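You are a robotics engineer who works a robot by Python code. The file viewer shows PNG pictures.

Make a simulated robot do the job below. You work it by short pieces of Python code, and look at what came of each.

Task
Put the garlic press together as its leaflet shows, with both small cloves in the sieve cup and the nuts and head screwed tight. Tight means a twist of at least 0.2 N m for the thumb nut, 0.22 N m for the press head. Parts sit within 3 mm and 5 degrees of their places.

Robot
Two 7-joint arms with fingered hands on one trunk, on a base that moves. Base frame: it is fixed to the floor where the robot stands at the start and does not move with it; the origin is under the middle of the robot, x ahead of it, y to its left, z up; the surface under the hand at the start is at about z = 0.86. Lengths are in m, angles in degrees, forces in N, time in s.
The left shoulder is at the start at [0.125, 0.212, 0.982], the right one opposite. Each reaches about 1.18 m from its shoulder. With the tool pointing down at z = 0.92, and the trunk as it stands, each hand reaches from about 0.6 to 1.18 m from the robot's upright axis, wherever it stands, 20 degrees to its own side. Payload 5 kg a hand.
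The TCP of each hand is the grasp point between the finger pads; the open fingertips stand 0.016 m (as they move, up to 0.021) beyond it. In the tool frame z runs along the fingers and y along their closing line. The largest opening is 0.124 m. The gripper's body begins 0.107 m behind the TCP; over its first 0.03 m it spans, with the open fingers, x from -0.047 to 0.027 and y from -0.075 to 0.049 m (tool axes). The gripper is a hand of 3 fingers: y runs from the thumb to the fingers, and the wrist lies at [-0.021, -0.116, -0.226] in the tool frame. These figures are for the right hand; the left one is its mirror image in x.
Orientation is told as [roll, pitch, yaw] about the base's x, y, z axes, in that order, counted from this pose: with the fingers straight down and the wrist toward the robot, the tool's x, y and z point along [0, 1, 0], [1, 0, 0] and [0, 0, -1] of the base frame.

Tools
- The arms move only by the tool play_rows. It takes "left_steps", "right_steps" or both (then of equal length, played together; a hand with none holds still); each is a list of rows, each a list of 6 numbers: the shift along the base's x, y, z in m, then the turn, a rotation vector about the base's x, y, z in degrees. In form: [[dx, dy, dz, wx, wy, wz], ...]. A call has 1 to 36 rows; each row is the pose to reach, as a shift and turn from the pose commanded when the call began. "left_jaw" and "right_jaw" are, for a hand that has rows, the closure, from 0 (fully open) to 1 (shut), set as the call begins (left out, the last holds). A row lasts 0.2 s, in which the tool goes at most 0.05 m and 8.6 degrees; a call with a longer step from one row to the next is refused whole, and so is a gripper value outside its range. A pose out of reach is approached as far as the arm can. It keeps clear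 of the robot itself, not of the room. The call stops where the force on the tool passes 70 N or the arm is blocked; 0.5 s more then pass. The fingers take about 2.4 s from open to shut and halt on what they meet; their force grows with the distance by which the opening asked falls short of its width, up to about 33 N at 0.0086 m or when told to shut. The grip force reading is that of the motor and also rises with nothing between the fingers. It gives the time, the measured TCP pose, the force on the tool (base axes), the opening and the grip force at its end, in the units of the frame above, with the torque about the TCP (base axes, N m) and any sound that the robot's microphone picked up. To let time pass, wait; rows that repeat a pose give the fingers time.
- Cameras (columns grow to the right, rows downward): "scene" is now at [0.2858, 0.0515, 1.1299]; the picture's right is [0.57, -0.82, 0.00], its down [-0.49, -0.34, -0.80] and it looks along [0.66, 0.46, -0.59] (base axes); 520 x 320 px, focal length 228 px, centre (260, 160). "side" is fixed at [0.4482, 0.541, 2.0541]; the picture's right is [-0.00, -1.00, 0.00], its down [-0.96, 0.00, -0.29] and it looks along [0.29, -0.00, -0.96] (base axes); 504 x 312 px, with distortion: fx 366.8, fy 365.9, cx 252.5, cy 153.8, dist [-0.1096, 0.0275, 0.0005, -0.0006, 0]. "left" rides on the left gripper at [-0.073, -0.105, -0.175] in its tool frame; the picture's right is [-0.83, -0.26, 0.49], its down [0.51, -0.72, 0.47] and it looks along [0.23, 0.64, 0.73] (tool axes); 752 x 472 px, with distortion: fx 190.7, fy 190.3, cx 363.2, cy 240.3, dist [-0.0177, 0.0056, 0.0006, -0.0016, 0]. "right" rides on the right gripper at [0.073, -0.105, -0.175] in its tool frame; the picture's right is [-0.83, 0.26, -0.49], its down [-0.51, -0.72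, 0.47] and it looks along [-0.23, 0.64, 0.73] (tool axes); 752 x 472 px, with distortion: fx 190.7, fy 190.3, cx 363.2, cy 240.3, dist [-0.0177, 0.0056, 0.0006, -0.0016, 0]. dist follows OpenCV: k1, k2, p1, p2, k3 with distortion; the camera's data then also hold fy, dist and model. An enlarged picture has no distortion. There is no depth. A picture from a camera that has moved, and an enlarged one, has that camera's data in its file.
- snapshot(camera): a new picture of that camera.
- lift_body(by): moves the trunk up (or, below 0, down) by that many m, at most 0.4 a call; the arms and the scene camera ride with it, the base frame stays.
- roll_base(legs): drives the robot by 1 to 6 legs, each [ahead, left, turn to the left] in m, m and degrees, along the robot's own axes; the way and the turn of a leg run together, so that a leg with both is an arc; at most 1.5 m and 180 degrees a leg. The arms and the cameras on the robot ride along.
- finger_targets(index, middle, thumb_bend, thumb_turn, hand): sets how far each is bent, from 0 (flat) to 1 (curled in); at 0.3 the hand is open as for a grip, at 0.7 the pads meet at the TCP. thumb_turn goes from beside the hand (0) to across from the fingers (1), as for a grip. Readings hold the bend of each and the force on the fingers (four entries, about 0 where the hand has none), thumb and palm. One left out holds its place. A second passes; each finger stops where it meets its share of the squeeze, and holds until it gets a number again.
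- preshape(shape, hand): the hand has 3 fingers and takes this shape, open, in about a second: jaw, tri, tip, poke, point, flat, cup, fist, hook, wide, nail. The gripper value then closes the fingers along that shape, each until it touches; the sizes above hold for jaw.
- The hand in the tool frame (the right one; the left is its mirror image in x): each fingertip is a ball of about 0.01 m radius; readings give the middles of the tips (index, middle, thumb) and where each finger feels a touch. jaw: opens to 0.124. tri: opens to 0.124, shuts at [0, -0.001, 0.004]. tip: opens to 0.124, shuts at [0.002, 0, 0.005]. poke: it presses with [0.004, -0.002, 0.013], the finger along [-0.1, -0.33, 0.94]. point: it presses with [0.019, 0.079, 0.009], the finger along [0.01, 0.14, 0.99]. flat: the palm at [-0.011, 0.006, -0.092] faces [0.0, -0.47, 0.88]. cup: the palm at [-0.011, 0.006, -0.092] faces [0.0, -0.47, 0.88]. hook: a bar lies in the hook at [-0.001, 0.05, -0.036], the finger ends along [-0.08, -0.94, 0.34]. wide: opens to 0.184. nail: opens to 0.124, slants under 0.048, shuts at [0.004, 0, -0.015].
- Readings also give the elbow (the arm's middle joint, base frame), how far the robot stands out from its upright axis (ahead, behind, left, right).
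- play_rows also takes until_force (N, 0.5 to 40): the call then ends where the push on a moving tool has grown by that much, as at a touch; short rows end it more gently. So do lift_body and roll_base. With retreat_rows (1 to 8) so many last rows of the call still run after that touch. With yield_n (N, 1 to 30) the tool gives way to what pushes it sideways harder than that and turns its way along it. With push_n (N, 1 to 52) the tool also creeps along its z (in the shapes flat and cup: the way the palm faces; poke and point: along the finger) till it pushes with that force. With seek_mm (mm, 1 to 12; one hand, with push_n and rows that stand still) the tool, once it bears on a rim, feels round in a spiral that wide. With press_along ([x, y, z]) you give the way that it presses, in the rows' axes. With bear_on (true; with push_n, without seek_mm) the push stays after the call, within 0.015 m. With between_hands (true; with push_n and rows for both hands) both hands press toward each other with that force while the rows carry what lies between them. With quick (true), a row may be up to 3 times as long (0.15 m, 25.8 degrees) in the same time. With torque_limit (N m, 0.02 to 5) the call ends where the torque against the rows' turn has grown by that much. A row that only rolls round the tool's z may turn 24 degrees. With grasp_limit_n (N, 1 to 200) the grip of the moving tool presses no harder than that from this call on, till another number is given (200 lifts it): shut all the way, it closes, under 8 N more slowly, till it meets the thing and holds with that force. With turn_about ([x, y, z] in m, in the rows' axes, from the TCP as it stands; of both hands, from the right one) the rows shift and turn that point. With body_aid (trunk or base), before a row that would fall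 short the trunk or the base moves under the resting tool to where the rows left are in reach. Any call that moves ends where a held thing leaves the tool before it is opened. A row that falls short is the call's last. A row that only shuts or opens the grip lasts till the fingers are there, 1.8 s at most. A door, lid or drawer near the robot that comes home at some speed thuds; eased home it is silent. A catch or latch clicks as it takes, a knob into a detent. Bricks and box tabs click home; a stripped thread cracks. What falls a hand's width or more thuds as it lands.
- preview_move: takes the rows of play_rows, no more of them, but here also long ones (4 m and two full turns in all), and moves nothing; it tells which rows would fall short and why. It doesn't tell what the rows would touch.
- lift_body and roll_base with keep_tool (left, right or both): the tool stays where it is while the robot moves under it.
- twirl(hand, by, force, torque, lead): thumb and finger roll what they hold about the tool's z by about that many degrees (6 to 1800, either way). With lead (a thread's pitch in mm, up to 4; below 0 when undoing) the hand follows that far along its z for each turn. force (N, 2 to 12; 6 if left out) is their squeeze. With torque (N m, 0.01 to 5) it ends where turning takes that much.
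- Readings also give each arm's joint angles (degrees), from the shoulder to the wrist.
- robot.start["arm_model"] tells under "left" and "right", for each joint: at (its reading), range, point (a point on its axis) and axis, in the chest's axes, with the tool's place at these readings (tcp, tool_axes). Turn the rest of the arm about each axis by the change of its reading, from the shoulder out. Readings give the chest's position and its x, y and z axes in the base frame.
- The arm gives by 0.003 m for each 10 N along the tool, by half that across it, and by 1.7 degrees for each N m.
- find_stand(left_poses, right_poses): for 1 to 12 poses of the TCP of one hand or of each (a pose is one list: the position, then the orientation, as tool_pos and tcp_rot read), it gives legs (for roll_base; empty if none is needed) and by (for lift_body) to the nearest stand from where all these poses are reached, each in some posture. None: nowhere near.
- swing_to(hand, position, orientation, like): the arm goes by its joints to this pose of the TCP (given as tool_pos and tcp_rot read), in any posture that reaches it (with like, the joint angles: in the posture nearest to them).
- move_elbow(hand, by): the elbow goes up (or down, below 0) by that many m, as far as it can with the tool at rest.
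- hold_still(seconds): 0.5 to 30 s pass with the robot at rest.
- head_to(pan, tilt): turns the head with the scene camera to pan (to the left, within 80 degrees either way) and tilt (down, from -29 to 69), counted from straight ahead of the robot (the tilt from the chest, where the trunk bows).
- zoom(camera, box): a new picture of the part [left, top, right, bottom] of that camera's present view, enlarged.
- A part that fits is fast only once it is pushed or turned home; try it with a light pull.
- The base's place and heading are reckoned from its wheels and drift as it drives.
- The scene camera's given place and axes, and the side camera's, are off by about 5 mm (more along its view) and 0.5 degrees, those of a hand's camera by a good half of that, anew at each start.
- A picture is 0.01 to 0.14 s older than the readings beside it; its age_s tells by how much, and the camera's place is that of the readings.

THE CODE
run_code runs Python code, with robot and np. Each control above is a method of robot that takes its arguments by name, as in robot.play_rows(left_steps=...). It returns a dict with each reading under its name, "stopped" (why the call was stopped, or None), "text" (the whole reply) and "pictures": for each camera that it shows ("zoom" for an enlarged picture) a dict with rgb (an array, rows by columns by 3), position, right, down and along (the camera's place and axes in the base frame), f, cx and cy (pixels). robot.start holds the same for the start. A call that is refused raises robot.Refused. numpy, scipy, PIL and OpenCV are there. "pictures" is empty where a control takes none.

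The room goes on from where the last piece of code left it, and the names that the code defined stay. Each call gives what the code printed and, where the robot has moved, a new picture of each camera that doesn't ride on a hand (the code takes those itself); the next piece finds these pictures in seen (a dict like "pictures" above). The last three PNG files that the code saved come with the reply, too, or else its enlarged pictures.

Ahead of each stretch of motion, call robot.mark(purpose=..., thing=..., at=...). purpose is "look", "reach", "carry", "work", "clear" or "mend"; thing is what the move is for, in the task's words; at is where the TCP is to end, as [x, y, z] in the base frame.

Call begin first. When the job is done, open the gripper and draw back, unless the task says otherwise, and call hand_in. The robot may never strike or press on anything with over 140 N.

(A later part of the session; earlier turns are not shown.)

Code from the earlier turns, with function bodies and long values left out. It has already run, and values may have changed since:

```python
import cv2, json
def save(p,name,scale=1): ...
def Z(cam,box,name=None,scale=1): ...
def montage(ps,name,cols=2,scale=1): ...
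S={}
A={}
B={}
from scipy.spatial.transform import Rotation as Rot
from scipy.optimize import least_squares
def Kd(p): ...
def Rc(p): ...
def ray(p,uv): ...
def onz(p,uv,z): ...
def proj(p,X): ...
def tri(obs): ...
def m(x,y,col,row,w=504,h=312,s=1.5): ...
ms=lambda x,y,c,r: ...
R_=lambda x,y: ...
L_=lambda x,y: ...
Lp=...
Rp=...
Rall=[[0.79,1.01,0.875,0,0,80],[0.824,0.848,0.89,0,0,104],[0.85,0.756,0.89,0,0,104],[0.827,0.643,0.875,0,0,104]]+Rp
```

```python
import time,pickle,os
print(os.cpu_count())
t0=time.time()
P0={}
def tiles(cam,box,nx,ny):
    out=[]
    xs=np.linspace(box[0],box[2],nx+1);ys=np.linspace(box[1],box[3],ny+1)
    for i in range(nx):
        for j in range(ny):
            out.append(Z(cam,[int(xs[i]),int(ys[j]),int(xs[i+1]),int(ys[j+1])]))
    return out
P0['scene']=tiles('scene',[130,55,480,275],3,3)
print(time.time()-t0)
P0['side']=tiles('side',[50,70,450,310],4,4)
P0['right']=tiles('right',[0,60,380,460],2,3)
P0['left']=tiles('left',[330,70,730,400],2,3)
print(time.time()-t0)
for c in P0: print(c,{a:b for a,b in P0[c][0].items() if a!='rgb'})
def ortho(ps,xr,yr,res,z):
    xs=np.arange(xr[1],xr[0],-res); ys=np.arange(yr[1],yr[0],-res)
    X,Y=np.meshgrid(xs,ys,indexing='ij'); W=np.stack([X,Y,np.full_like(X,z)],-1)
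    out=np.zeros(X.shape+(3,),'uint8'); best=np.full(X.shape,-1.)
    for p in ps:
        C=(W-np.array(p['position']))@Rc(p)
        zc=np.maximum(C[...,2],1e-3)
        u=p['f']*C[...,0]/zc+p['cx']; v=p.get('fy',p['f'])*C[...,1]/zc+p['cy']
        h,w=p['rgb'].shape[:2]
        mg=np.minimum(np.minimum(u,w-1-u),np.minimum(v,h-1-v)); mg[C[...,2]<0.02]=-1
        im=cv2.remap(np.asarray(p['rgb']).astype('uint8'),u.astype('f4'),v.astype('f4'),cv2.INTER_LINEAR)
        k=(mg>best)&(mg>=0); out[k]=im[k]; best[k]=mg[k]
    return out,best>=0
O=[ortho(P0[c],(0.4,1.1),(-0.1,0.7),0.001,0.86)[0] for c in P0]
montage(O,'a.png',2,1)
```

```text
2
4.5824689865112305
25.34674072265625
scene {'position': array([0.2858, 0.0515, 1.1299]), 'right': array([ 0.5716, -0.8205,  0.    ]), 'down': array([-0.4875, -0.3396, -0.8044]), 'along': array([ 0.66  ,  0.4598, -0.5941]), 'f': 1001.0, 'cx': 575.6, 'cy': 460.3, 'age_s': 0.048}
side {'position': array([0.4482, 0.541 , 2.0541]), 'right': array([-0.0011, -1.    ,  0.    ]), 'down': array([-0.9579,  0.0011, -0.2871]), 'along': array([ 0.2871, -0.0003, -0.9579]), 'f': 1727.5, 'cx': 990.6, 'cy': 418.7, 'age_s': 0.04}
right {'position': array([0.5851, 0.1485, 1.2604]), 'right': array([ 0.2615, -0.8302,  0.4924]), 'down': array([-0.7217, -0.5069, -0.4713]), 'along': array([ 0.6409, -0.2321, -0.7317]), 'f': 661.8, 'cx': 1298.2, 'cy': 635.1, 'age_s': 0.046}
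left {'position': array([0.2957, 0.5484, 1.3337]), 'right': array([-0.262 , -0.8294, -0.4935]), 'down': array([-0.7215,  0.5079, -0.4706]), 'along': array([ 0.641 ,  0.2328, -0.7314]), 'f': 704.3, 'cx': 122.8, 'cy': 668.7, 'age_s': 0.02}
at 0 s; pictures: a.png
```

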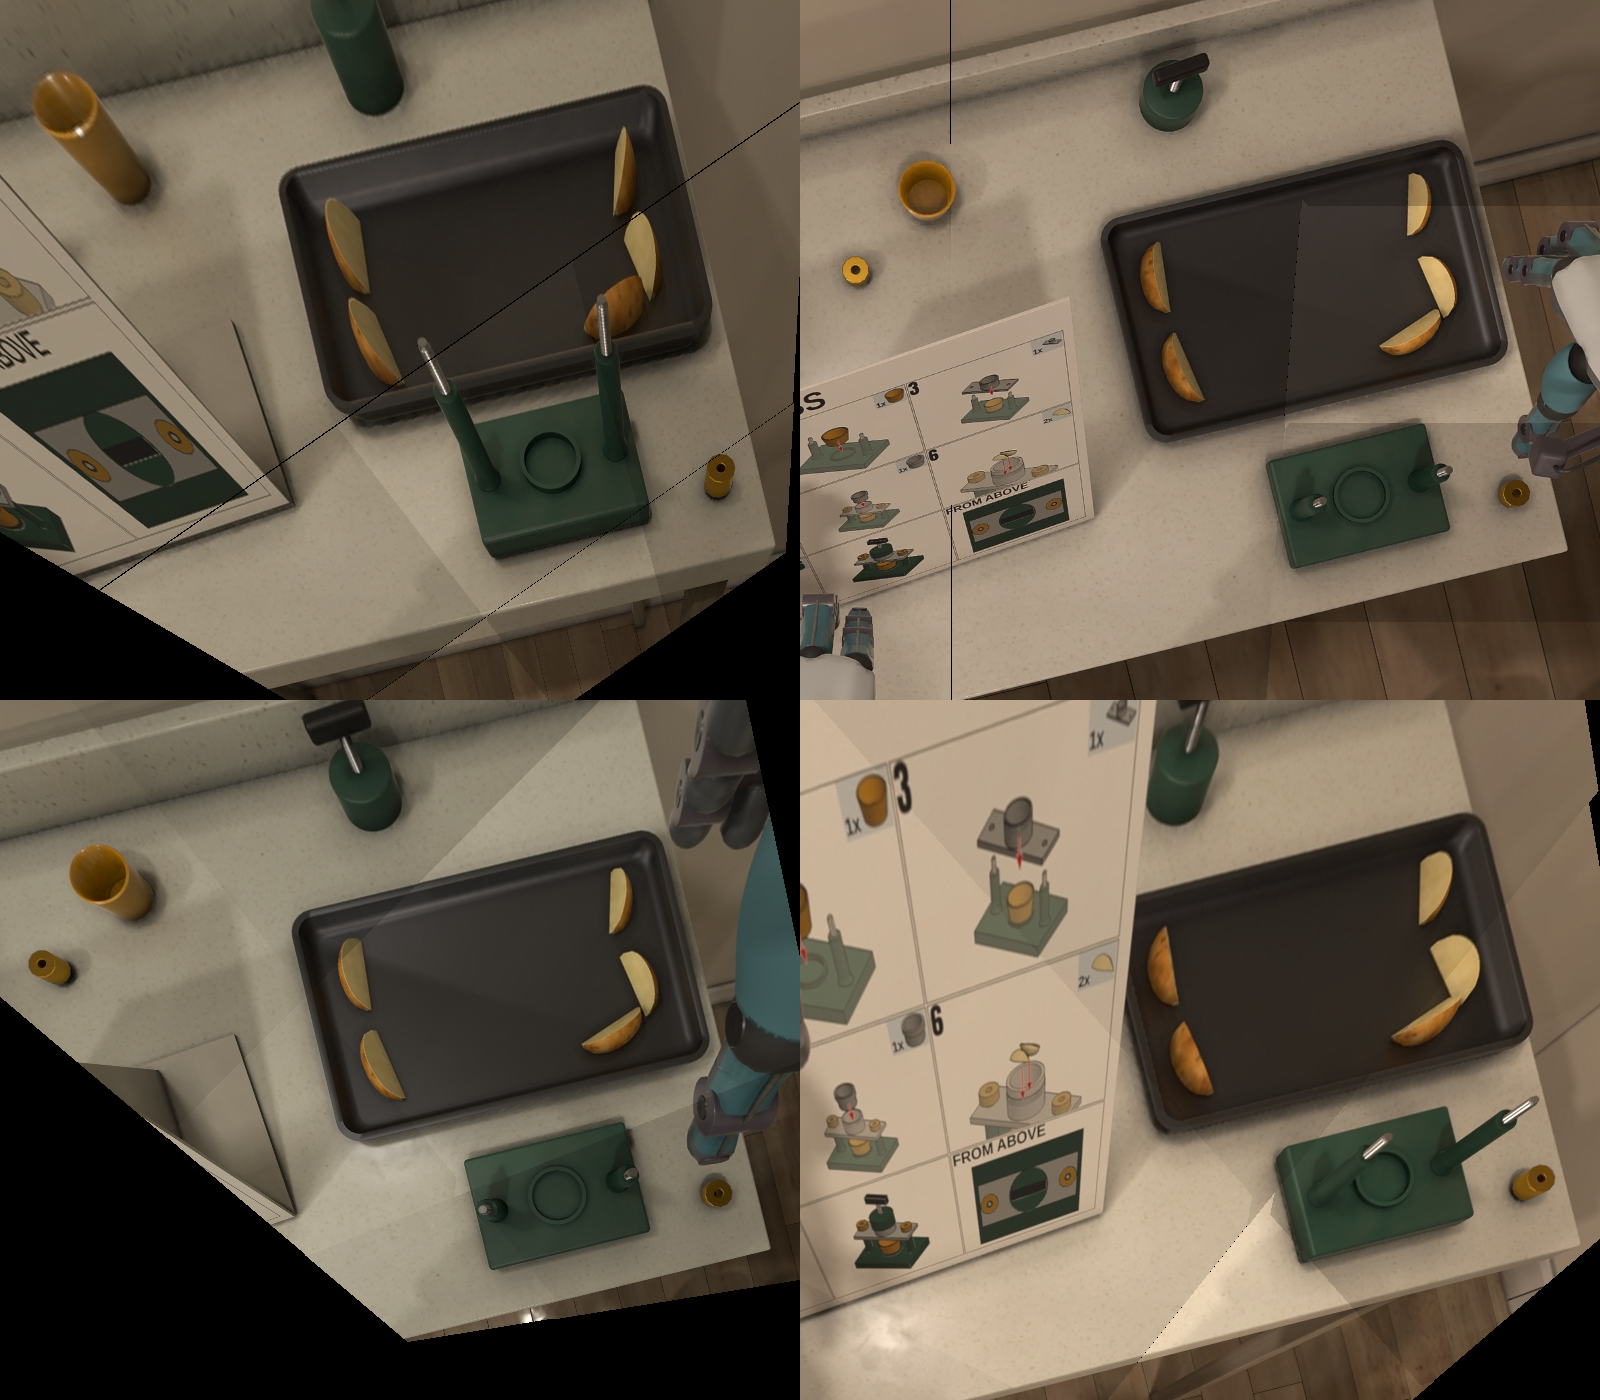

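```python
def tiles(cam,box,nx,ny,ov=2):
    out=[]
    W,H={'scene':(520,320),'side':(504,312)}.get(cam,(752,472))
    xs=np.linspace(box[0],box[2],nx+1);ys=np.linspace(box[1],box[3],ny+1)
    for i in range(nx):
        for j in range(ny):
            out.append(Z(cam,[max(0,int(xs[i])-ov),max(0,int(ys[j])-ov),min(W,int(xs[i+1])+ov),min(H,int(ys[j+1])+ov)]))
    return out
side_hi=[]
for x0 in range(60,440,80):
    for y0 in range(60,300,48):
        c=onz(S['side'],(x0+42,y0+26),0.86); n=0.97*c[0]+0.245*c[1]
        if 0.42<n<1.15: side_hi.append(Z('side',[x0,y0,x0+84,min(312,y0+52)]))
print(len(side_hi))
CAL={c:np.zeros(6) for c in ['scene','side','left','right']}
OFF={0:np.zeros(3),1:np.zeros(3)}   # stand 0 -> working frame (dx,dy,dyaw)
TH=[0.86]
def pose_of(p,cam,stand,cal=None,off=None):
    c=(cal or CAL)[cam]; R=Rc(p); t=np.array(p['position'],float)+R@c[:3]; R=R@Rot.from_rotvec(c[3:]).as_matrix()
    if cam=='side': stand=0
    o=(off or OFF)[stand]; Q=Rot.from_rotvec([0,0,o[2]]).as_matrix(); c0=np.array([0.6,0.4,0])
    return Q@R, Q@(t-c0)+c0+np.array([o[0],o[1],0])
STAND=[0]
def fix(p,cam=None,stand=None):
    cam=cam or p['cam']; stand=p.get('stand',0) if stand is None else stand
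    R,t=pose_of(p,cam,stand); q=dict(p); q.update(position=t,right=R[:,0],down=R[:,1],along=R[:,2]); return q
def Z(cam,box,name=None,scale=1):
    z=robot.zoom(camera=cam,box=[int(round(b)) for b in box]); p=dict(z['pictures']['zoom']); p['cam']=cam; p['stand']=STAND[0]
    if name: save(p,name,scale)
    return p
for c in P0:
    for p in P0[c]: p['cam']=c;p['stand']=0
for p in side_hi+list(A.values()): p['cam']='side';p['stand']=0
for p in B.values(): p['cam']='scene';p['stand']=0
for c in S: S[c]=dict(S[c],cam=c,stand=0)
def hp(img,mask):
    g=np.log(img.astype('f4').mean(2)+8)
    f=img.astype('f4'); mx=f.max(2); mn=f.min(2)
    ok=mask&(mx>75)&((mx-mn)/(mx+1)<0.36)
    h=cv2.GaussianBlur(g,(0,0),1.0)-cv2.GaussianBlur(g,(0,0),4)
    lo=cv2.GaussianBlur(g,(0,0),4); gr=np.hypot(cv2.Sobel(lo,cv2.CV_32F,1,0),cv2.Sobel(lo,cv2.CV_32F,0,1))/8
    ok&=gr<0.012
    ok=cv2.erode(ok.astype('u1'),np.ones((9,9),'u1'))>0
    return np.clip(h,-0.06,0.03)*ok,ok
RES=0.0005
def match(view,xr,yr,rad=0.02,half=0.022,step=0.022,thr=0.4,ref=None):
    ref=ref or side_hi
    a,ma=ortho([fix(p) for p in ref],xr,yr,RES,TH[0]); b,mb=ortho([fix(p) for p in view],xr,yr,RES,TH[0])
    ha,oa=hp(a,ma);hb,ob=hp(b,mb); r=int(rad/RES);h=int(half/RES);s=int(step/RES);out=[]
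    ha=np.pad(ha,r)
    for i in range(h,b.shape[0]-h,s):
        for j in range(h,b.shape[1]-h,s):
            if ob[i-h:i+h+1,j-h:j+h+1].mean()<0.7 or oa[i-h:i+h+1,j-h:j+h+1].mean()<0.6: continue
            cc=cv2.matchTemplate(ha[i-h:i+h+1+2*r,j-h:j+h+1+2*r],hb[i-h:i+h+1,j-h:j+h+1],cv2.TM_CCOEFF_NORMED)
            k=np.unravel_index(cc.argmax(),cc.shape)
            if cc[k]<thr or min(k)==0 or max(k)==2*r: continue
            sub=lambda l,c,u:0.5*(l-u)/(l-2*c+u)
            di=k[0]-r+sub(cc[k[0]-1,k[1]],cc[k],cc[k[0]+1,k[1]]);dj=k[1]-r+sub(cc[k[0],k[1]-1],cc[k],cc[k[0],k[1]+1])
            out.append([xr[1]-i*RES,yr[1]-j*RES,xr[1]-(i+di)*RES,yr[1]-(j+dj)*RES,cc[k]])
    out=np.array(out).reshape(-1,5)
    def cdir(p,XY):
        R,t=pose_of(p,p['cam'],p['stand']); C=(np.c_[XY,np.full(len(XY),TH[0])]-t)@R; return C/np.linalg.norm(C,axis=1,keepdims=True)
    strip=lambda p:{k:v for k,v in p.items() if k!='rgb'}
    return dict(p=strip(view[0]),q=strip(ref[0]),dp=cdir(view[0],out[:,:2]),dq=cdir(ref[0],out[:,2:4]),raw=out),(ha,hb)
M0={}
for c in ['scene','right','left']:
    M0[c],hh=match(P0[c],(0.42,1.08),(-0.08,0.72),rad=0.03)
    o=M0[c]['raw'];print(c,len(o));print(np.c_[o[:,:2],(o[:,2:4]-o[:,:2])*1000,o[:,4]][::max(1,len(o)//14)])
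    if c=='right': montage([np.dstack([np.clip(160+x*2500,0,255)]*3) for x in hh],'a.png',2,0.5)
```

```text
21
scene 187
[[  1.058    0.214  -16.2394   7.8956   0.5563]
 [  1.036    0.17   -15.6727   8.3402   0.8143]
 [  0.992    0.258  -15.0652   6.9209   0.5489]
 [  0.926    0.522  -15.0664   3.5649   0.6988]
 [  0.882    0.522  -14.3254   3.2841   0.6876]
 [  0.86     0.434  -13.5752   3.9076   0.7849]
 [  0.816    0.478  -13.0909   3.2644   0.6864]
 [  0.684   -0.006   -7.9669   7.7093   0.8438]
 [  0.618    0.258   -8.5196   4.394    0.7559]
 [  0.574    0.28    -8.1963   3.8136   0.4648]
 [  0.552    0.28    -7.741    3.6815   0.5687]
 [  0.53     0.39    -8.4505   2.5504   0.9402]
 [  0.508    0.456   -8.7307   2.0328   0.8734]
 [  0.486    0.5     -8.7005   1.8358   0.9096]
 [  0.464    0.434   -8.0538   2.1224   0.9319]]
right 201
[[  1.058    0.192    0.5162   3.8569   0.6699]
 [  1.036    0.104    0.132    3.314    0.907 ]
 [  0.992    0.236    0.343    4.0144   0.6835]
 [  0.97     0.17    -0.0858   3.5218   0.5063]
 [  0.948    0.302    0.0322   4.068    0.7455]
 [  0.926    0.346   -0.1029   4.213    0.5733]
 [  0.882    0.61    -1.0027   5.0522   0.5698]
 [  0.86     0.478   -0.8922   4.3736   0.9373]
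 [  0.816    0.588   -1.434    4.8268   0.9163]
 [  0.794    0.522   -1.2943   4.5385   0.8026]
 [  0.75     0.5    -16.0585  26.3917   0.6631]
 [  0.618    0.346   -1.5679   3.6534   0.7767]
 [  0.574    0.368   -1.6313   3.6403   0.8892]
 [  0.552    0.258   -1.4936   3.3313   0.9004]
 [  0.508    0.258   -1.6054   3.3455   0.9425]]
left 154
[[ 1.058   0.214  -7.2245  7.0255  0.4243]
 [ 1.036   0.192  -7.7522  7.5044  0.7167]
 [ 1.014   0.17   -7.8859  7.8823  0.7944]
 [ 0.992   0.148  -7.9129  8.2113  0.5245]
 [ 0.948   0.28   -5.6065  6.5686  0.727 ]
 [ 0.618   0.324  -3.2878  7.4806  0.7986]
 [ 0.574   0.346  -2.6959  7.3686  0.92  ]
 [ 0.552   0.368  -2.3877  7.2592  0.9003]
 [ 0.53    0.478  -1.4697  6.6797  0.8373]
 [ 0.53    0.236  -3.1613  8.6991  0.8229]
 [ 0.508   0.346  -2.3163  7.5787  0.8967]
 [ 0.486   0.522  -0.9826  6.6523  0.9129]
 [ 0.486   0.28   -2.5568  8.3694  0.8823]
 [ 0.464   0.39   -1.6845  7.4023  0.8832]]
at 0 s; pictures: a.png
```

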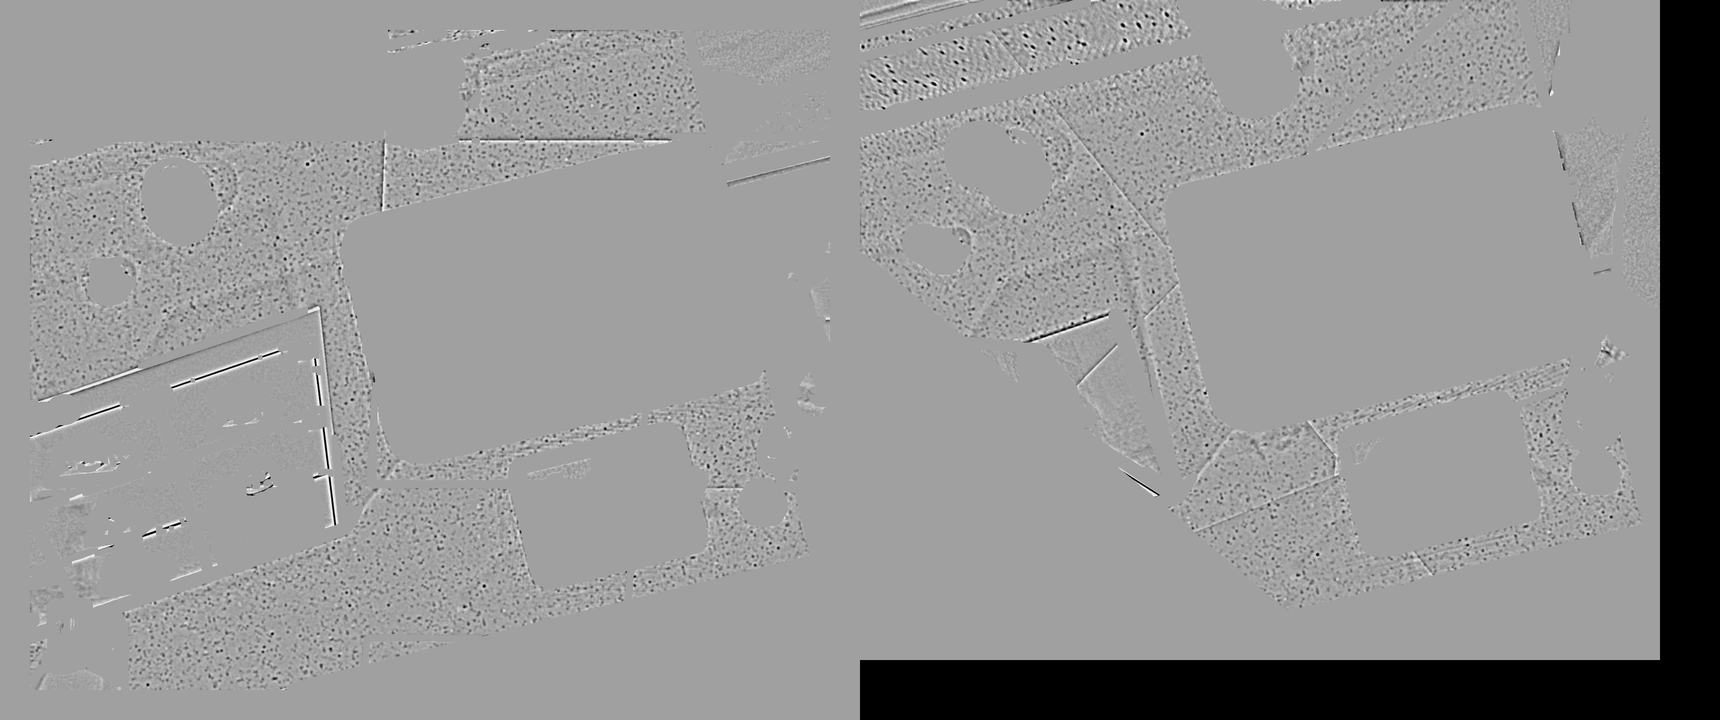

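```python
for b in ([140,70,224,122],[220,66,304,118],[60,90,144,142],[380,60,464,112],[0,120,84,172],[0,168,84,220],[0,216,84,268],[220,240,304,292],[300,230,384,282]): side_hi.append(Z('side',b))
def ortho_hp(ps,xr,yr):
    xs=np.arange(xr[1],xr[0],-RES); ys=np.arange(yr[1],yr[0],-RES)
    Hs=np.zeros((len(xs),len(ys)),'f4');Ws=np.zeros_like(Hs)
    for p in ps:
        h,w=p['rgb'].shape[:2]
        cs=[];
        for uv in [(0,0),(w,0),(0,h),(w,h)]:
            o,v=ray(p,uv); cs.append(o+v*((TH[0]-o[2])/v[2] if v[2]<-0.02 else 20))
        cs=np.array(cs)
        ii=np.where((xs>=cs[:,0].min())&(xs<=cs[:,0].max()))[0]; jj=np.where((ys>=cs[:,1].min())&(ys<=cs[:,1].max()))[0]
        if len(ii)<12 or len(jj)<12: continue
        X,Y=np.meshgrid(xs[ii],ys[jj],indexing='ij'); C=(np.stack([X,Y,np.full_like(X,TH[0])],-1)-p['position'])@Rc(p)
        zc=np.maximum(C[...,2],1e-3); u=p['f']*C[...,0]/zc+p['cx']; v=p.get('fy',p['f'])*C[...,1]/zc+p['cy']
        mk=(u>=0)&(u<=w-1)&(v>=0)&(v<=h-1)&(C[...,2]>0.02)
        im=cv2.remap(np.asarray(p['rgb']).astype('uint8'),u.astype('f4'),v.astype('f4'),cv2.INTER_LINEAR,borderMode=cv2.BORDER_REPLICATE)
        a,ok=hp(im,mk); sl=(slice(ii[0],ii[-1]+1),slice(jj[0],jj[-1]+1)); Hs[sl]+=a; Ws[sl]+=ok
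    return Hs/np.maximum(Ws,1),Ws>0
strip=lambda p:{k:v for k,v in p.items() if k!='rgb'}
def match(view,xr,yr,rad=0.02,half=0.018,step=0.02,thr=0.55,ref=None):
    ref=ref or side_hi
    ha,oa=ortho_hp([fix(p) for p in ref],xr,yr); hb,ob=ortho_hp([fix(p) for p in view],xr,yr)
    r=int(rad/RES);h=int(half/RES);s=int(step/RES);out=[]
    ha=np.pad(ha,r)
    for i in range(h,hb.shape[0]-h,s):
        for j in range(h,hb.shape[1]-h,s):
            if ob[i-h:i+h+1,j-h:j+h+1].mean()<0.65 or oa[i-h:i+h+1,j-h:j+h+1].mean()<0.5: continue
            cc=cv2.matchTemplate(ha[i-h:i+h+1+2*r,j-h:j+h+1+2*r],hb[i-h:i+h+1,j-h:j+h+1],cv2.TM_CCOEFF_NORMED)
            k=np.unravel_index(cc.argmax(),cc.shape)
            if cc[k]<thr or min(k)==0 or max(k)==2*r: continue
            sub=lambda l,c,u:0.5*(l-u)/(l-2*c+u-1e-9)
            di=k[0]-r+sub(cc[k[0]-1,k[1]],cc[k],cc[k[0]+1,k[1]]);dj=k[1]-r+sub(cc[k[0],k[1]-1],cc[k],cc[k[0],k[1]+1])
            out.append([xr[1]-i*RES,yr[1]-j*RES,xr[1]-(i+di)*RES,yr[1]-(j+dj)*RES,cc[k]])
    out=np.array(out).reshape(-1,5)
    if len(out)>=8:
        Hm,inl=cv2.findHomography(out[:,:2]*1000,out[:,2:4]*1000,cv2.RANSAC,0.7)
        if inl is not None: out=out[inl[:,0]>0]
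    def cdir(p,XY):
        R,t=pose_of(p,p['cam'],p['stand']); C=(np.c_[XY,np.full(len(XY),TH[0])]-t)@R; return C/np.linalg.norm(C,axis=1,keepdims=True)
    return dict(p=strip(view[0]),q=strip(ref[0]),dp=cdir(view[0],out[:,:2]),dq=cdir(ref[0],out[:,2:4]),raw=out)
CAMS=['scene','side','left','right']
THPRIOR=[0.86,0.005]
def BA(Ms,usedrift=False,nt=0.0004,nr=0.001,verbose=True):
    Ms=[M for M in Ms if len(M['raw'])>=6]
    def un(x):
        cal={c:x[6*i:6*i+6] for i,c in enumerate(CAMS)}; off={0:x[24:27],1:np.zeros(3)}; return cal,off,x[27],x[28:].reshape(-1,6)
    Rn=[(Rc(M['p']),Rc(M['q'])) for M in Ms]
    def hit(R,t,d,h):
        v=d@R.T; return (t+v*((h-t[2])/v[:,2:3]))[:,:2]
    def res(x,split=False):
        cal,off,h,nu=un(x); r=[]
        Rq,tq=pose_of(Ms[0]['q'],'side',0,cal,off)
        for M,n in zip(Ms,nu):
            R,t=pose_of(M['p'],M['p']['cam'],M['p']['stand'],cal,off)
            R=Rot.from_rotvec(n[3:]).as_matrix()@R; t=t+n[:3]
            r.append(((hit(R,t,M['dp'],h)-hit(Rq,tq,M['dq'],h))/0.0003).ravel())
        if split: return r
        for c in CAMS:
            s=1 if c in('scene','side') else 0.6
            r.append(cal[c]/(s*np.array([.004,.004,.006,.007,.007,.007])))
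        r.append(off[0]/(np.array([.02,.02,.03]) if usedrift else 1e-5)); r.append([(h-THPRIOR[0])/THPRIOR[1]])
        r.append((nu/np.array([nt]*3+[nr]*3)).ravel())
        return np.concatenate(r)
    x0=np.concatenate([CAL[c] for c in CAMS]+[OFF[0],TH]+[np.zeros(6*len(Ms))])
    s=least_squares(res,x0,x_scale=0.001,method='trf',max_nfev=15)
    cal,off,h,nu=un(s.x)
    sd=np.sqrt(np.diag(np.linalg.inv(s.jac.T@s.jac)))
    for c in CAMS: CAL[c]=cal[c].copy()
    OFF[0]=off[0].copy();TH[0]=h
    for M,n in zip(Ms,nu): M['nu']=n.copy()
    if verbose:
        for i,c in enumerate(CAMS): print(c,(CAL[c][:3]*1000).round(1),np.degrees(CAL[c][3:]).round(2),'sd',(sd[6*i:6*i+3]*1000).round(1),np.degrees(sd[6*i+3:6*i+6]).round(2))
        print('off',OFF[0],'h',round(h,4),round(sd[27],4))
        for M,n,r in zip(Ms,nu,res(s.x,True)): print(' ',M.get('name'),M['p']['cam'],len(r)//2,'rms mm',round(r.std()*0.3,2),(n[:3]*1000).round(2),np.degrees(n[3:]).round(3))
for rad in (0.025,0.004):
    for c in ['scene','right','left']: M0[c]=match(P0[c],(0.40,1.08),(-0.08,0.8),rad=rad)
    BA(list(M0.values()))
```

```text
scene [-1.7  1.   0.7] [-0.07 -0.53 -0.17] sd [1.9 2.  2. ] [0.06 0.12 0.1 ]
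side [ 2.8 -1.4  4. ] [-0.1   0.05 -0.03] sd [1.7 2.  3.6] [0.02 0.04 0.13]
left [-0.1 -0.5  1.3] [-0.05 -0.15  0.39] sd [1.7 1.7 2.1] [0.09 0.08 0.11]
right [-0.6  0.2 -2.3] [ 0.09 -0.03 -0.05] sd [1.7 1.6 2.1] [0.09 0.08 0.11]
off [-0. -0.  0.] h 0.8624 0.0026
  None scene 279 rms mm 0.11 [-0.01  0.01 -0.01] [0.002 0.003 0.011]
  None right 295 rms mm 0.12 [-0.03  0.02  0.01] [ 0.001 -0.003  0.005]
  None left 215 rms mm 0.08 [ 0.02 -0.   -0.  ] [ 0.021  0.003 -0.011]
scene [-1.7  1.1  0.6] [-0.07 -0.53 -0.18] sd [1.9 2.  2. ] [0.06 0.12 0.1 ]
side [ 2.8 -1.5  3.8] [-0.1   0.05 -0.03] sd [1.7 2.  3.6] [0.02 0.04 0.13]
left [-0.1 -0.5  1.2] [-0.06 -0.15  0.39] sd [1.7 1.7 2.1] [0.09 0.08 0.11]
right [-0.6  0.2 -2.3] [ 0.09 -0.03 -0.04] sd [1.7 1.6 2.1] [0.09 0.08 0.11]
off [-0.  0.  0.] h 0.8623 0.0026
  None scene 279 rms mm 0.1 [-0.01  0.01 -0.01] [0.002 0.003 0.011]
  None right 300 rms mm 0.12 [-0.03  0.02  0.01] [ 0.001 -0.003  0.005]
  None left 218 rms mm 0.08 [ 0.02 -0.   -0.  ] [ 0.021  0.004 -0.011]
at 0 s; pictures: 098_zoom.png, 099_zoom.png, 100_zoom.png
```

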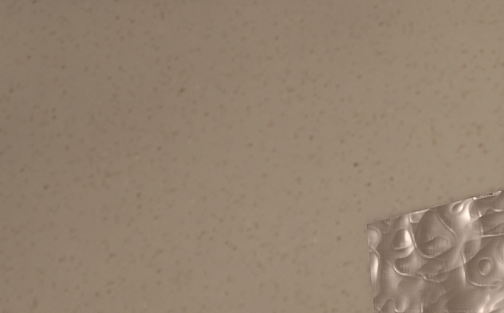

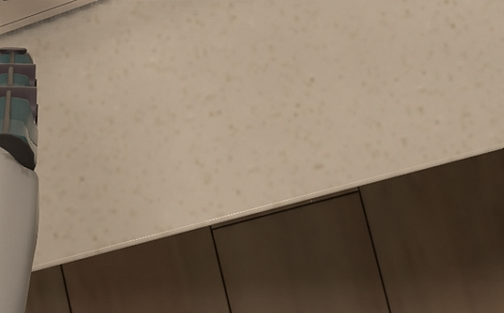

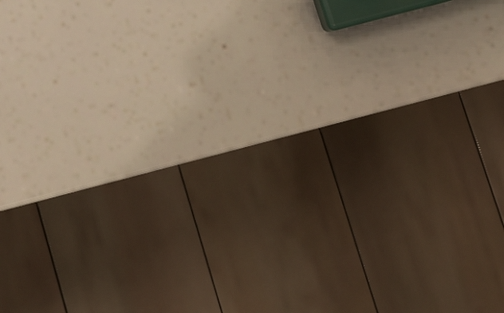

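```python
DIM={'scene':(520,320),'side':(504,312),'left':(752,472),'right':(752,472)}
def snap(cam):
    p=dict(robot.snapshot(camera=cam)['pictures'][cam]); p['cam']=cam;p['stand']=STAND[0]; S[cam]=p; return p
def look(cam,X,size=0.06,fresh=False):
    p=snap(cam) if fresh else S[cam]
    q=fix(p); X=np.array(X,float); W,H=DIM[cam]
    pts=proj(q,[X+size/2*np.array(d) for d in [(1,0,0),(-1,0,0),(0,1,0),(0,-1,0),(0,0,1),(0,0,-1)]]); c=proj(q,X)[0]
    hw=np.abs(pts-c).max(0); w=max(hw[0],hw[1]*W/H,W/12); h=w*H/W
    w=min(w,W/2);h=min(h,H/2)
    c=np.clip(c,[w,h],[W-w,H-h])
    return Z(cam,[c[0]-w,c[1]-h,c[0]+w,c[1]+h])
def circ(c,r,n=60,ax=None):
    a=np.linspace(0,2*np.pi,n); P=np.c_[r*np.cos(a),r*np.sin(a),0*a]
    if ax is not None: P=P@ax.T
    return np.array(c)+P
from PIL import ImageDraw
def ov(p,curves=(),s=1.5,center=None,size=None,out=(760,480),grid=True,gain=1.0):
    """picture (cropped about a 3D centre if given) with curves; returns the array and the cropped camera"""
    q=fix(p); img=np.asarray(p['rgb']).astype('uint8')
    if center is not None:
        c=proj(q,center)[0]; d=(np.array(center)-q['position'])@q['along']; k=out[1]/(size*q['f']/d)
    else:
        h,w=img.shape[:2]; c=np.array([w/2,h/2]); k=min(out[0]/w,out[1]/h)
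    Mx=np.array([[k,0,out[0]/2-k*c[0]],[0,k,out[1]/2-k*c[1]]])
    im=cv2.warpAffine(img,Mx,out,flags=cv2.INTER_CUBIC)
    if gain!=1: im=(255*(im/255.)**(1/gain)).astype('uint8')
    p2=dict(p); p2.update(rgb=im.copy(),f=p['f']*k,cx=p['cx']*k+Mx[0,2],cy=p['cy']*k+Mx[1,2])
    if 'fy' in p: p2['fy']=p['fy']*k
    cols=[(255,0,0),(0,255,255),(255,255,0),(255,0,255),(0,255,0),(80,120,255)]
    for i,cv in enumerate(curves):
        uv=proj(fix(p2),cv)
        if len(uv)==1: cv2.drawMarker(im,tuple(int(round(a)) for a in uv[0]),cols[i%6],cv2.MARKER_CROSS,9,1)
        else:
            for a in uv: cv2.circle(im,tuple(int(round(b*16)) for b in np.clip(a,-1e4,1e4)),14,cols[i%6],-1,cv2.LINE_AA,4)
    return im,p2
PANE={}
def show(items,name='a.png',cols=2):
    montage([i[0] for i in items],name,cols); PANE[name]=([i[1] for i in items],cols)
def pk(x,y,name='a.png'):
    ps,cols=PANE[name]; h,w=ps[0]['rgb'].shape[:2]; return fix(ps[int(y//h)*cols+int(x//w)]),(x%w,y%h)
def T(*xy,name='a.png'):
    X,e=tri([pk(x,y,name) for x,y in xy]); return X,(e*1000).round(2)
def ON(x,y,z,name='a.png'): return onz(*pk(x,y,name),z)
V0={}
for n,X,sz in [('base',[0.603,0.144,0.91],0.19),('nut1',[0.605,-0.011,0.872],0.05),('head',[0.995,0.33,0.9],0.11),('bowl',[0.9,0.567,0.88],0.08)]:
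    V0[n]=[look(c,X,sz) for c in ['scene','right','side','left']]
V0['sL']=[look(c,[0.59,0.2,0.93],0.06) for c in ['scene','right','side','left']]
V0['sR']=[look(c,[0.616,0.087,0.93],0.06) for c in ['scene','right','side','left']]
show([ov(p,center=[0.603,0.144,0.905],size=0.15,gain=1.5) for p in V0['base']],'a.png')
show([ov(V0[n][i],center=X,size=0.05,out=(400,480),gain=1.4) for n,X in [('sL',[0.59,0.2,0.945]),('sR',[0.616,0.087,0.945])] for i in range(4)],'b.png',4)
```

```text
at 0 s; pictures: a.png, b.png
```

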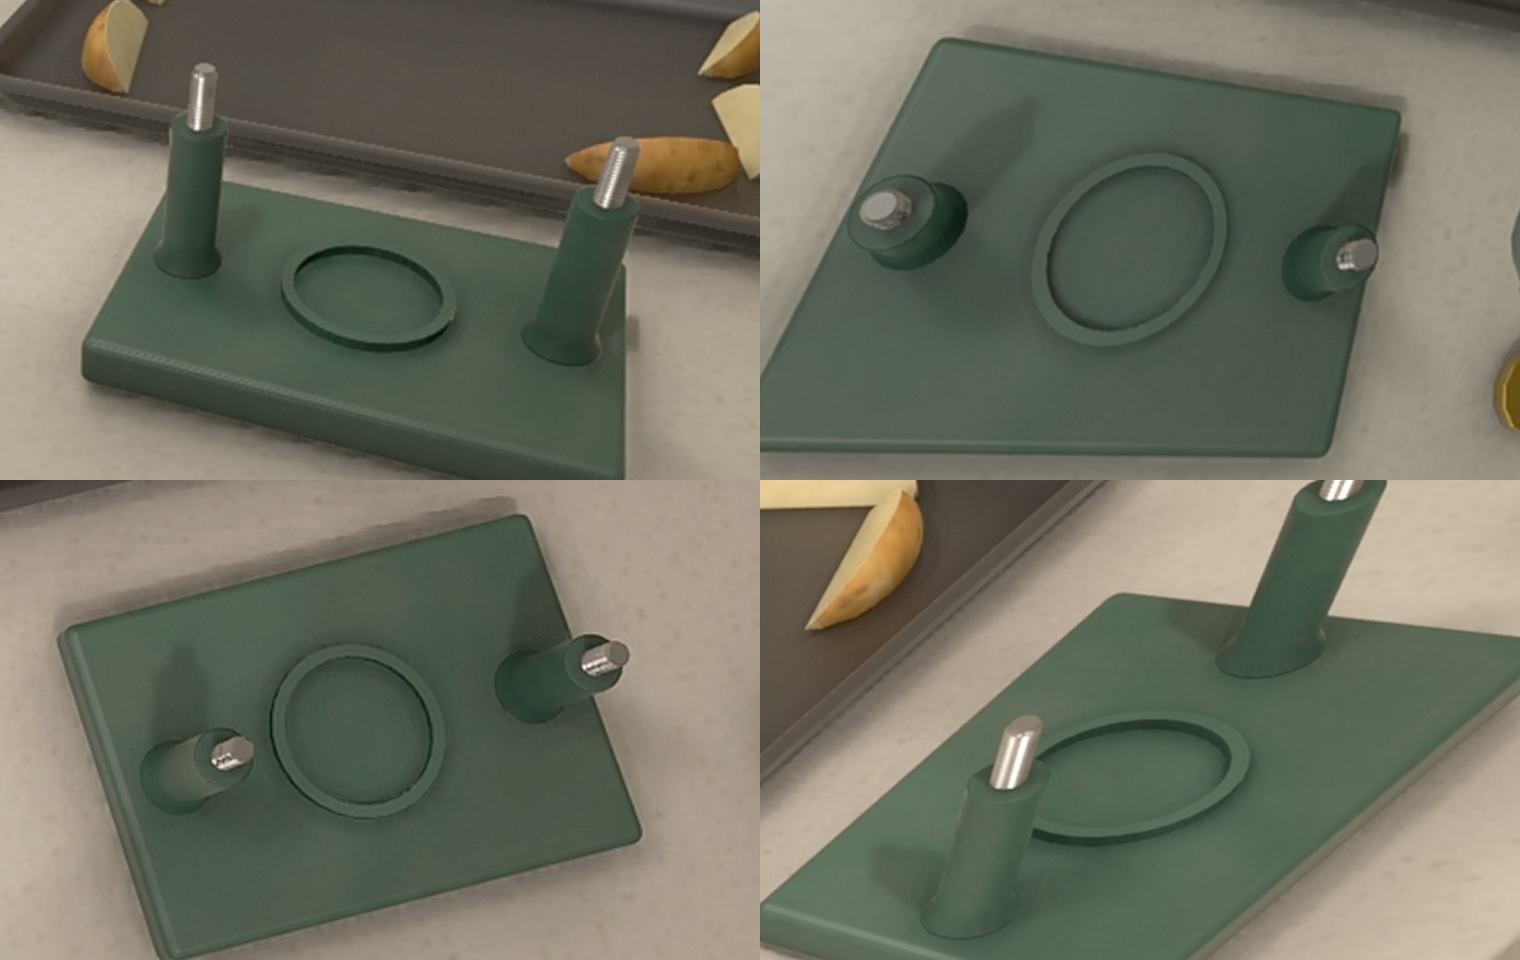

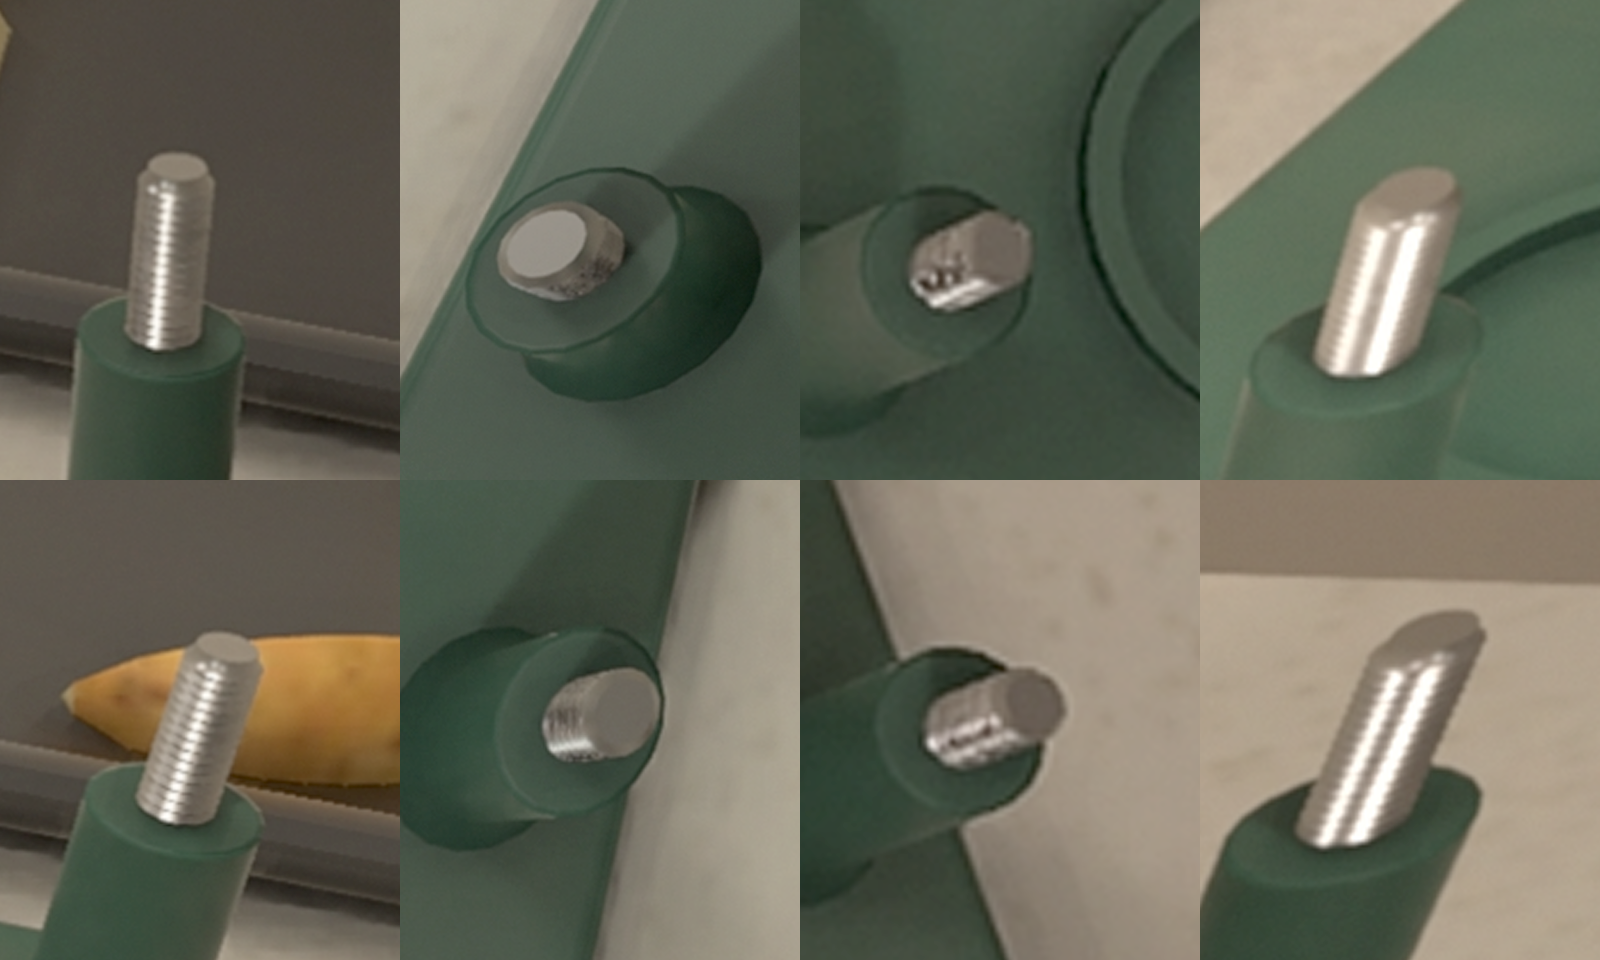

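```python
sL=T((177,167),(547,243),(1001,244),(1420,186),name='b.png');sR=T((226,648),(623,709),(1034,704),(1437,630),name='b.png')
shL=T((160,336),(572,259),(946,271),(1366,353),name='b.png');shR=T((173,809),(579,723),(959,731),(1354,828),name='b.png')
ring=T((369,294),(1130,250),(360,731),(1132,774))
print(sL,sR,shL,shR,ring,sep='\n'); d=sL[0]-sR[0];print(np.linalg.norm(d),np.degrees(np.arctan2(-d[0],d[1])))
print('stud dia',np.linalg.norm(ON(126,330,shL[0][2],'b.png')-ON(202,338,shL[0][2],'b.png')),'post',np.linalg.norm(ON(76,333,shL[0][2],'b.png')-ON(245,342,shL[0][2],'b.png')))
print('ring in',np.linalg.norm(ON(288,731,ring[0][2])-ON(433,731,ring[0][2])),'out',np.linalg.norm(ON(274,731,ring[0][2])-ON(446,731,ring[0][2])))
print('post foot',T((188,261),(912,222),(175,777),(968,912)))
show([ov(V0[n][i],center=X,size=sz,out=(400,480),gain=1.4) for n,X,sz in [('nut1',[0.605,-0.011,0.872],0.05),('head',[0.995,0.33,0.9],0.10),('bowl',[0.9,0.567,0.88],0.09)] for i in range(4)],'c.png',4)
```

```text
(array([0.5882, 0.2024, 0.9537]), array([0.18, 0.05, 0.41, 0.44]))
(array([0.6165, 0.0868, 0.9537]), array([0.12, 0.28, 0.11, 0.19]))
(array([0.588 , 0.2026, 0.9338]), array([0.15, 0.26, 0.2 , 0.15]))
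(array([0.6163, 0.0868, 0.9336]), array([0.14, 0.1 , 0.25, 0.26]))
(array([0.601 , 0.1438, 0.8854]), array([0.48, 1.05, 1.13, 1.08]))
0.11894597144418921 13.773049032954164
stud dia 0.008044095217854317 post 0.01777035066854228
ring in 0.04606322739352767 out 0.05464050496766365
post foot (array([0.5881, 0.203 , 0.8817]), array([1.17, 1.65, 0.12, 0.63]))
at 0 s; pictures: c.png
```

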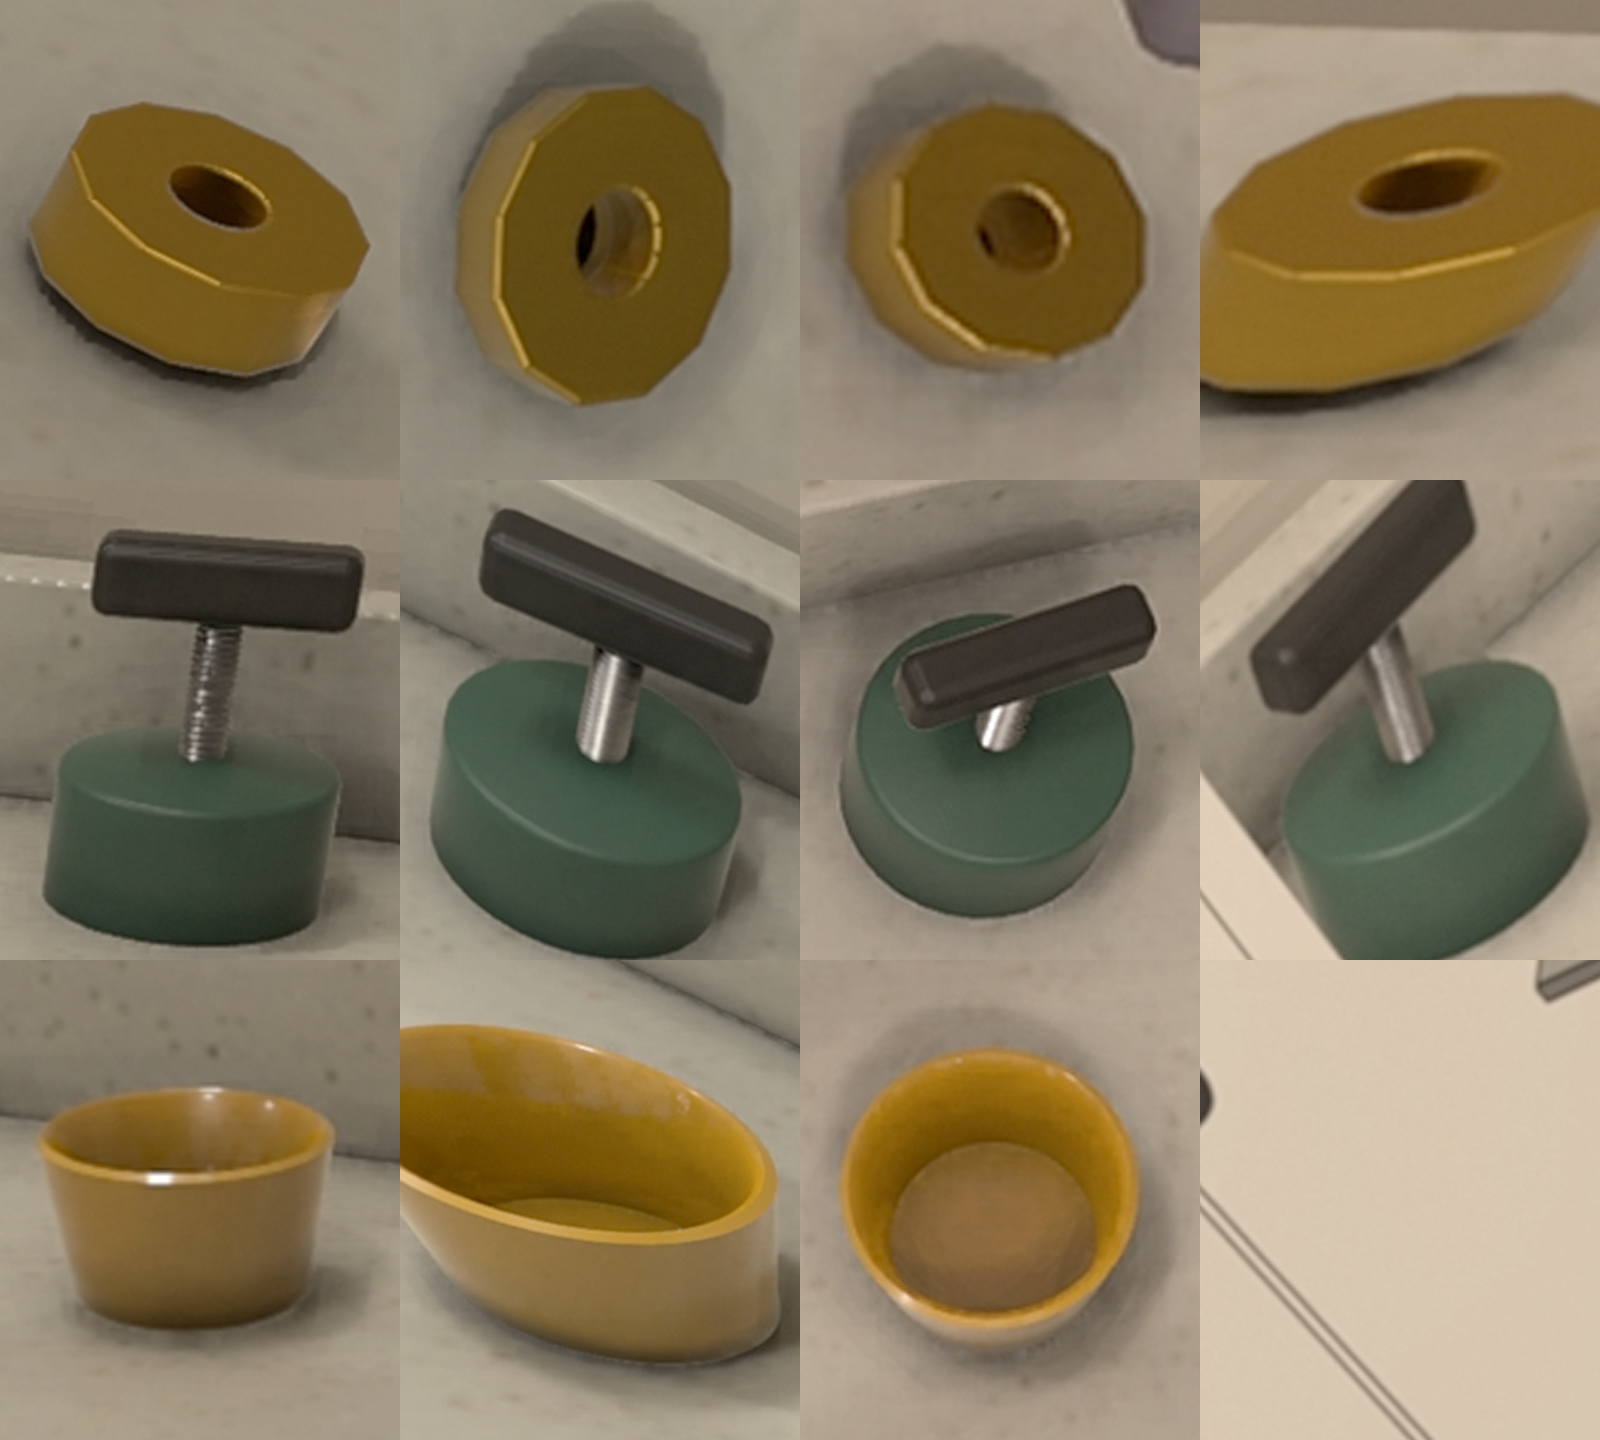

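```python
def FC(pts,name='a.png',z=None,r=None,xy=None,z0=0.9):
    rays=[ray(*pk(x,y,name)) for x,y in pts]; O=np.array([a for a,b in rays]);V=np.array([b for a,b in rays])
    def un(x): return (np.array(xy) if xy is not None else x[:2]),(z if z is not None else x[2]),(r if r is not None else x[3])
    def res(x):
        c,zz,rr=un(x); P=O+V*((zz-O[:,2])/V[:,2])[:,None]
        return np.r_[np.linalg.norm(P[:,:2]-c,axis=1)-rr,1e-6*(x-x0)]
    zz=z if z is not None else z0; P=O+V*((zz-O[:,2])/V[:,2])[:,None]; x0=np.r_[P[:,:2].mean(0),zz,0.02]
    s=least_squares(res,x0,x_scale=0.001); c,zz,rr=un(s.x)
    return np.r_[c,zz,rr],round(float(np.sqrt((s.fun[:len(pts)]**2).mean())*1000),2)
h=TH[0]
n1=T((219,197),(619,241),(1024,228),(1431,182),name='c.png');print('nut1 top',n1)
print('nut corners',FC([(144,102),(93,114),(73,152),(92,198),(150,251),(219,283),(285,292),(345,286),(369,245),(648,87),(702,120),(731,190),(730,265),(649,390),(580,405),(528,367),(499,303),(503,216)],'c.png',z=n1[0][2]))
print('nut bottom',FC([(30,232),(44,278),(104,331),(177,366),(246,375),(300,358),(460,208),(457,288),(487,352)],'c.png',xy=n1[0][:2],z0=h))
print('nut hole',FC([(168,180),(272,213),(576,250),(663,230),(630,184),(610,298)],'c.png',z=n1[0][2]))
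print('head bottom',FC([(44,893),(100,932),(185,944),(270,936),(317,912),(432,835),(500,918),(620,958),(700,935),(843,810),(900,889),(985,917),(1060,893)],'c.png',z0=h))
print('head top',FC([(58,775),(110,806),(200,818),(290,812),(338,785),(445,725),(500,668),(560,660),(741,800),(715,848),(640,863),(520,820),(858,745),(900,835),(995,862),(1090,830),(1133,745),(1283,815),(1330,862),(1450,840),(1555,715),(1500,661)],'c.png'))
print('T top',T((230,540),(634,572),(1030,632),name='c.png'),'ends',ON(908,675,0.934,'c.png'),ON(1148,601,0.934,'c.png'))
print('bowl top',FC([(38,1145),(100,1175),(190,1184),(290,1167),(335,1131),(200,1088),(100,1101),(470,1024),(600,1048),(720,1110),(777,1190),(670,1243),(520,1226),(420,1184),(842,1190),(990,1049),(1139,1190),(990,1329)],'c.png'))
print('bowl bot',FC([(82,1305),(130,1324),(190,1329),(260,1320),(305,1298),(520,1330),(600,1355),(680,1361),(750,1345),(990,1349)],'c.png',z0=h))
V0['bridge']=[look('side',[0.824,0.848,0.88],0.17),look('side',[0.85,0.756,0.88],0.08),look('side',[0.827,0.643,0.87],0.08),look('side',[0.787,1.01,0.87],0.08)]
show([ov(V0['bridge'][0],gain=1.3),ov(V0['bridge'][1],center=[0.85,0.756,0.88],size=0.08,gain=1.3),ov(V0['bridge'][2],center=[0.827,0.643,0.87],size=0.06,gain=1.3),ov(V0['bridge'][3],center=[0.787,1.01,0.87],size=0.12,gain=1.3)],'a.png')
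show([ov(Z('side',[120,140,310,275]),gain=1.3),ov(Z('left',[300,100,500,250]),gain=1.3),ov(Z('scene',[40,0,260,145]),gain=1.3),ov(Z('right',[0,0,400,250]),gain=1.3)],'b.png')
```

```text
nut1 top (array([ 0.6052, -0.0106,  0.8781]), array([0.18, 0.11, 0.26, 0.11]))
nut corners (array([ 0.6051, -0.0103,  0.8781,  0.0131]), 0.17)
nut bottom (array([ 0.6052, -0.0106,  0.8657,  0.0131]), 0.17)
nut hole (array([ 0.6052, -0.0105,  0.8781,  0.0047]), 0.07)
head bottom (array([0.9958, 0.3292, 0.8627, 0.0289]), 0.45)
head top (array([0.9961, 0.3295, 0.8887, 0.0289]), 0.83)
T top (array([0.9973, 0.3299, 0.9356]), array([0.23, 0.36, 0.59])) ends [0.9889 0.3543 0.934 ] [1.0054 0.3048 0.934 ]
bowl top (array([0.8981, 0.5682, 0.8922, 0.0278]), 0.78)
bowl bot (array([0.8987, 0.569 , 0.8632, 0.022 ]), 0.23)
at 0 s; pictures: a.png, b.png
```

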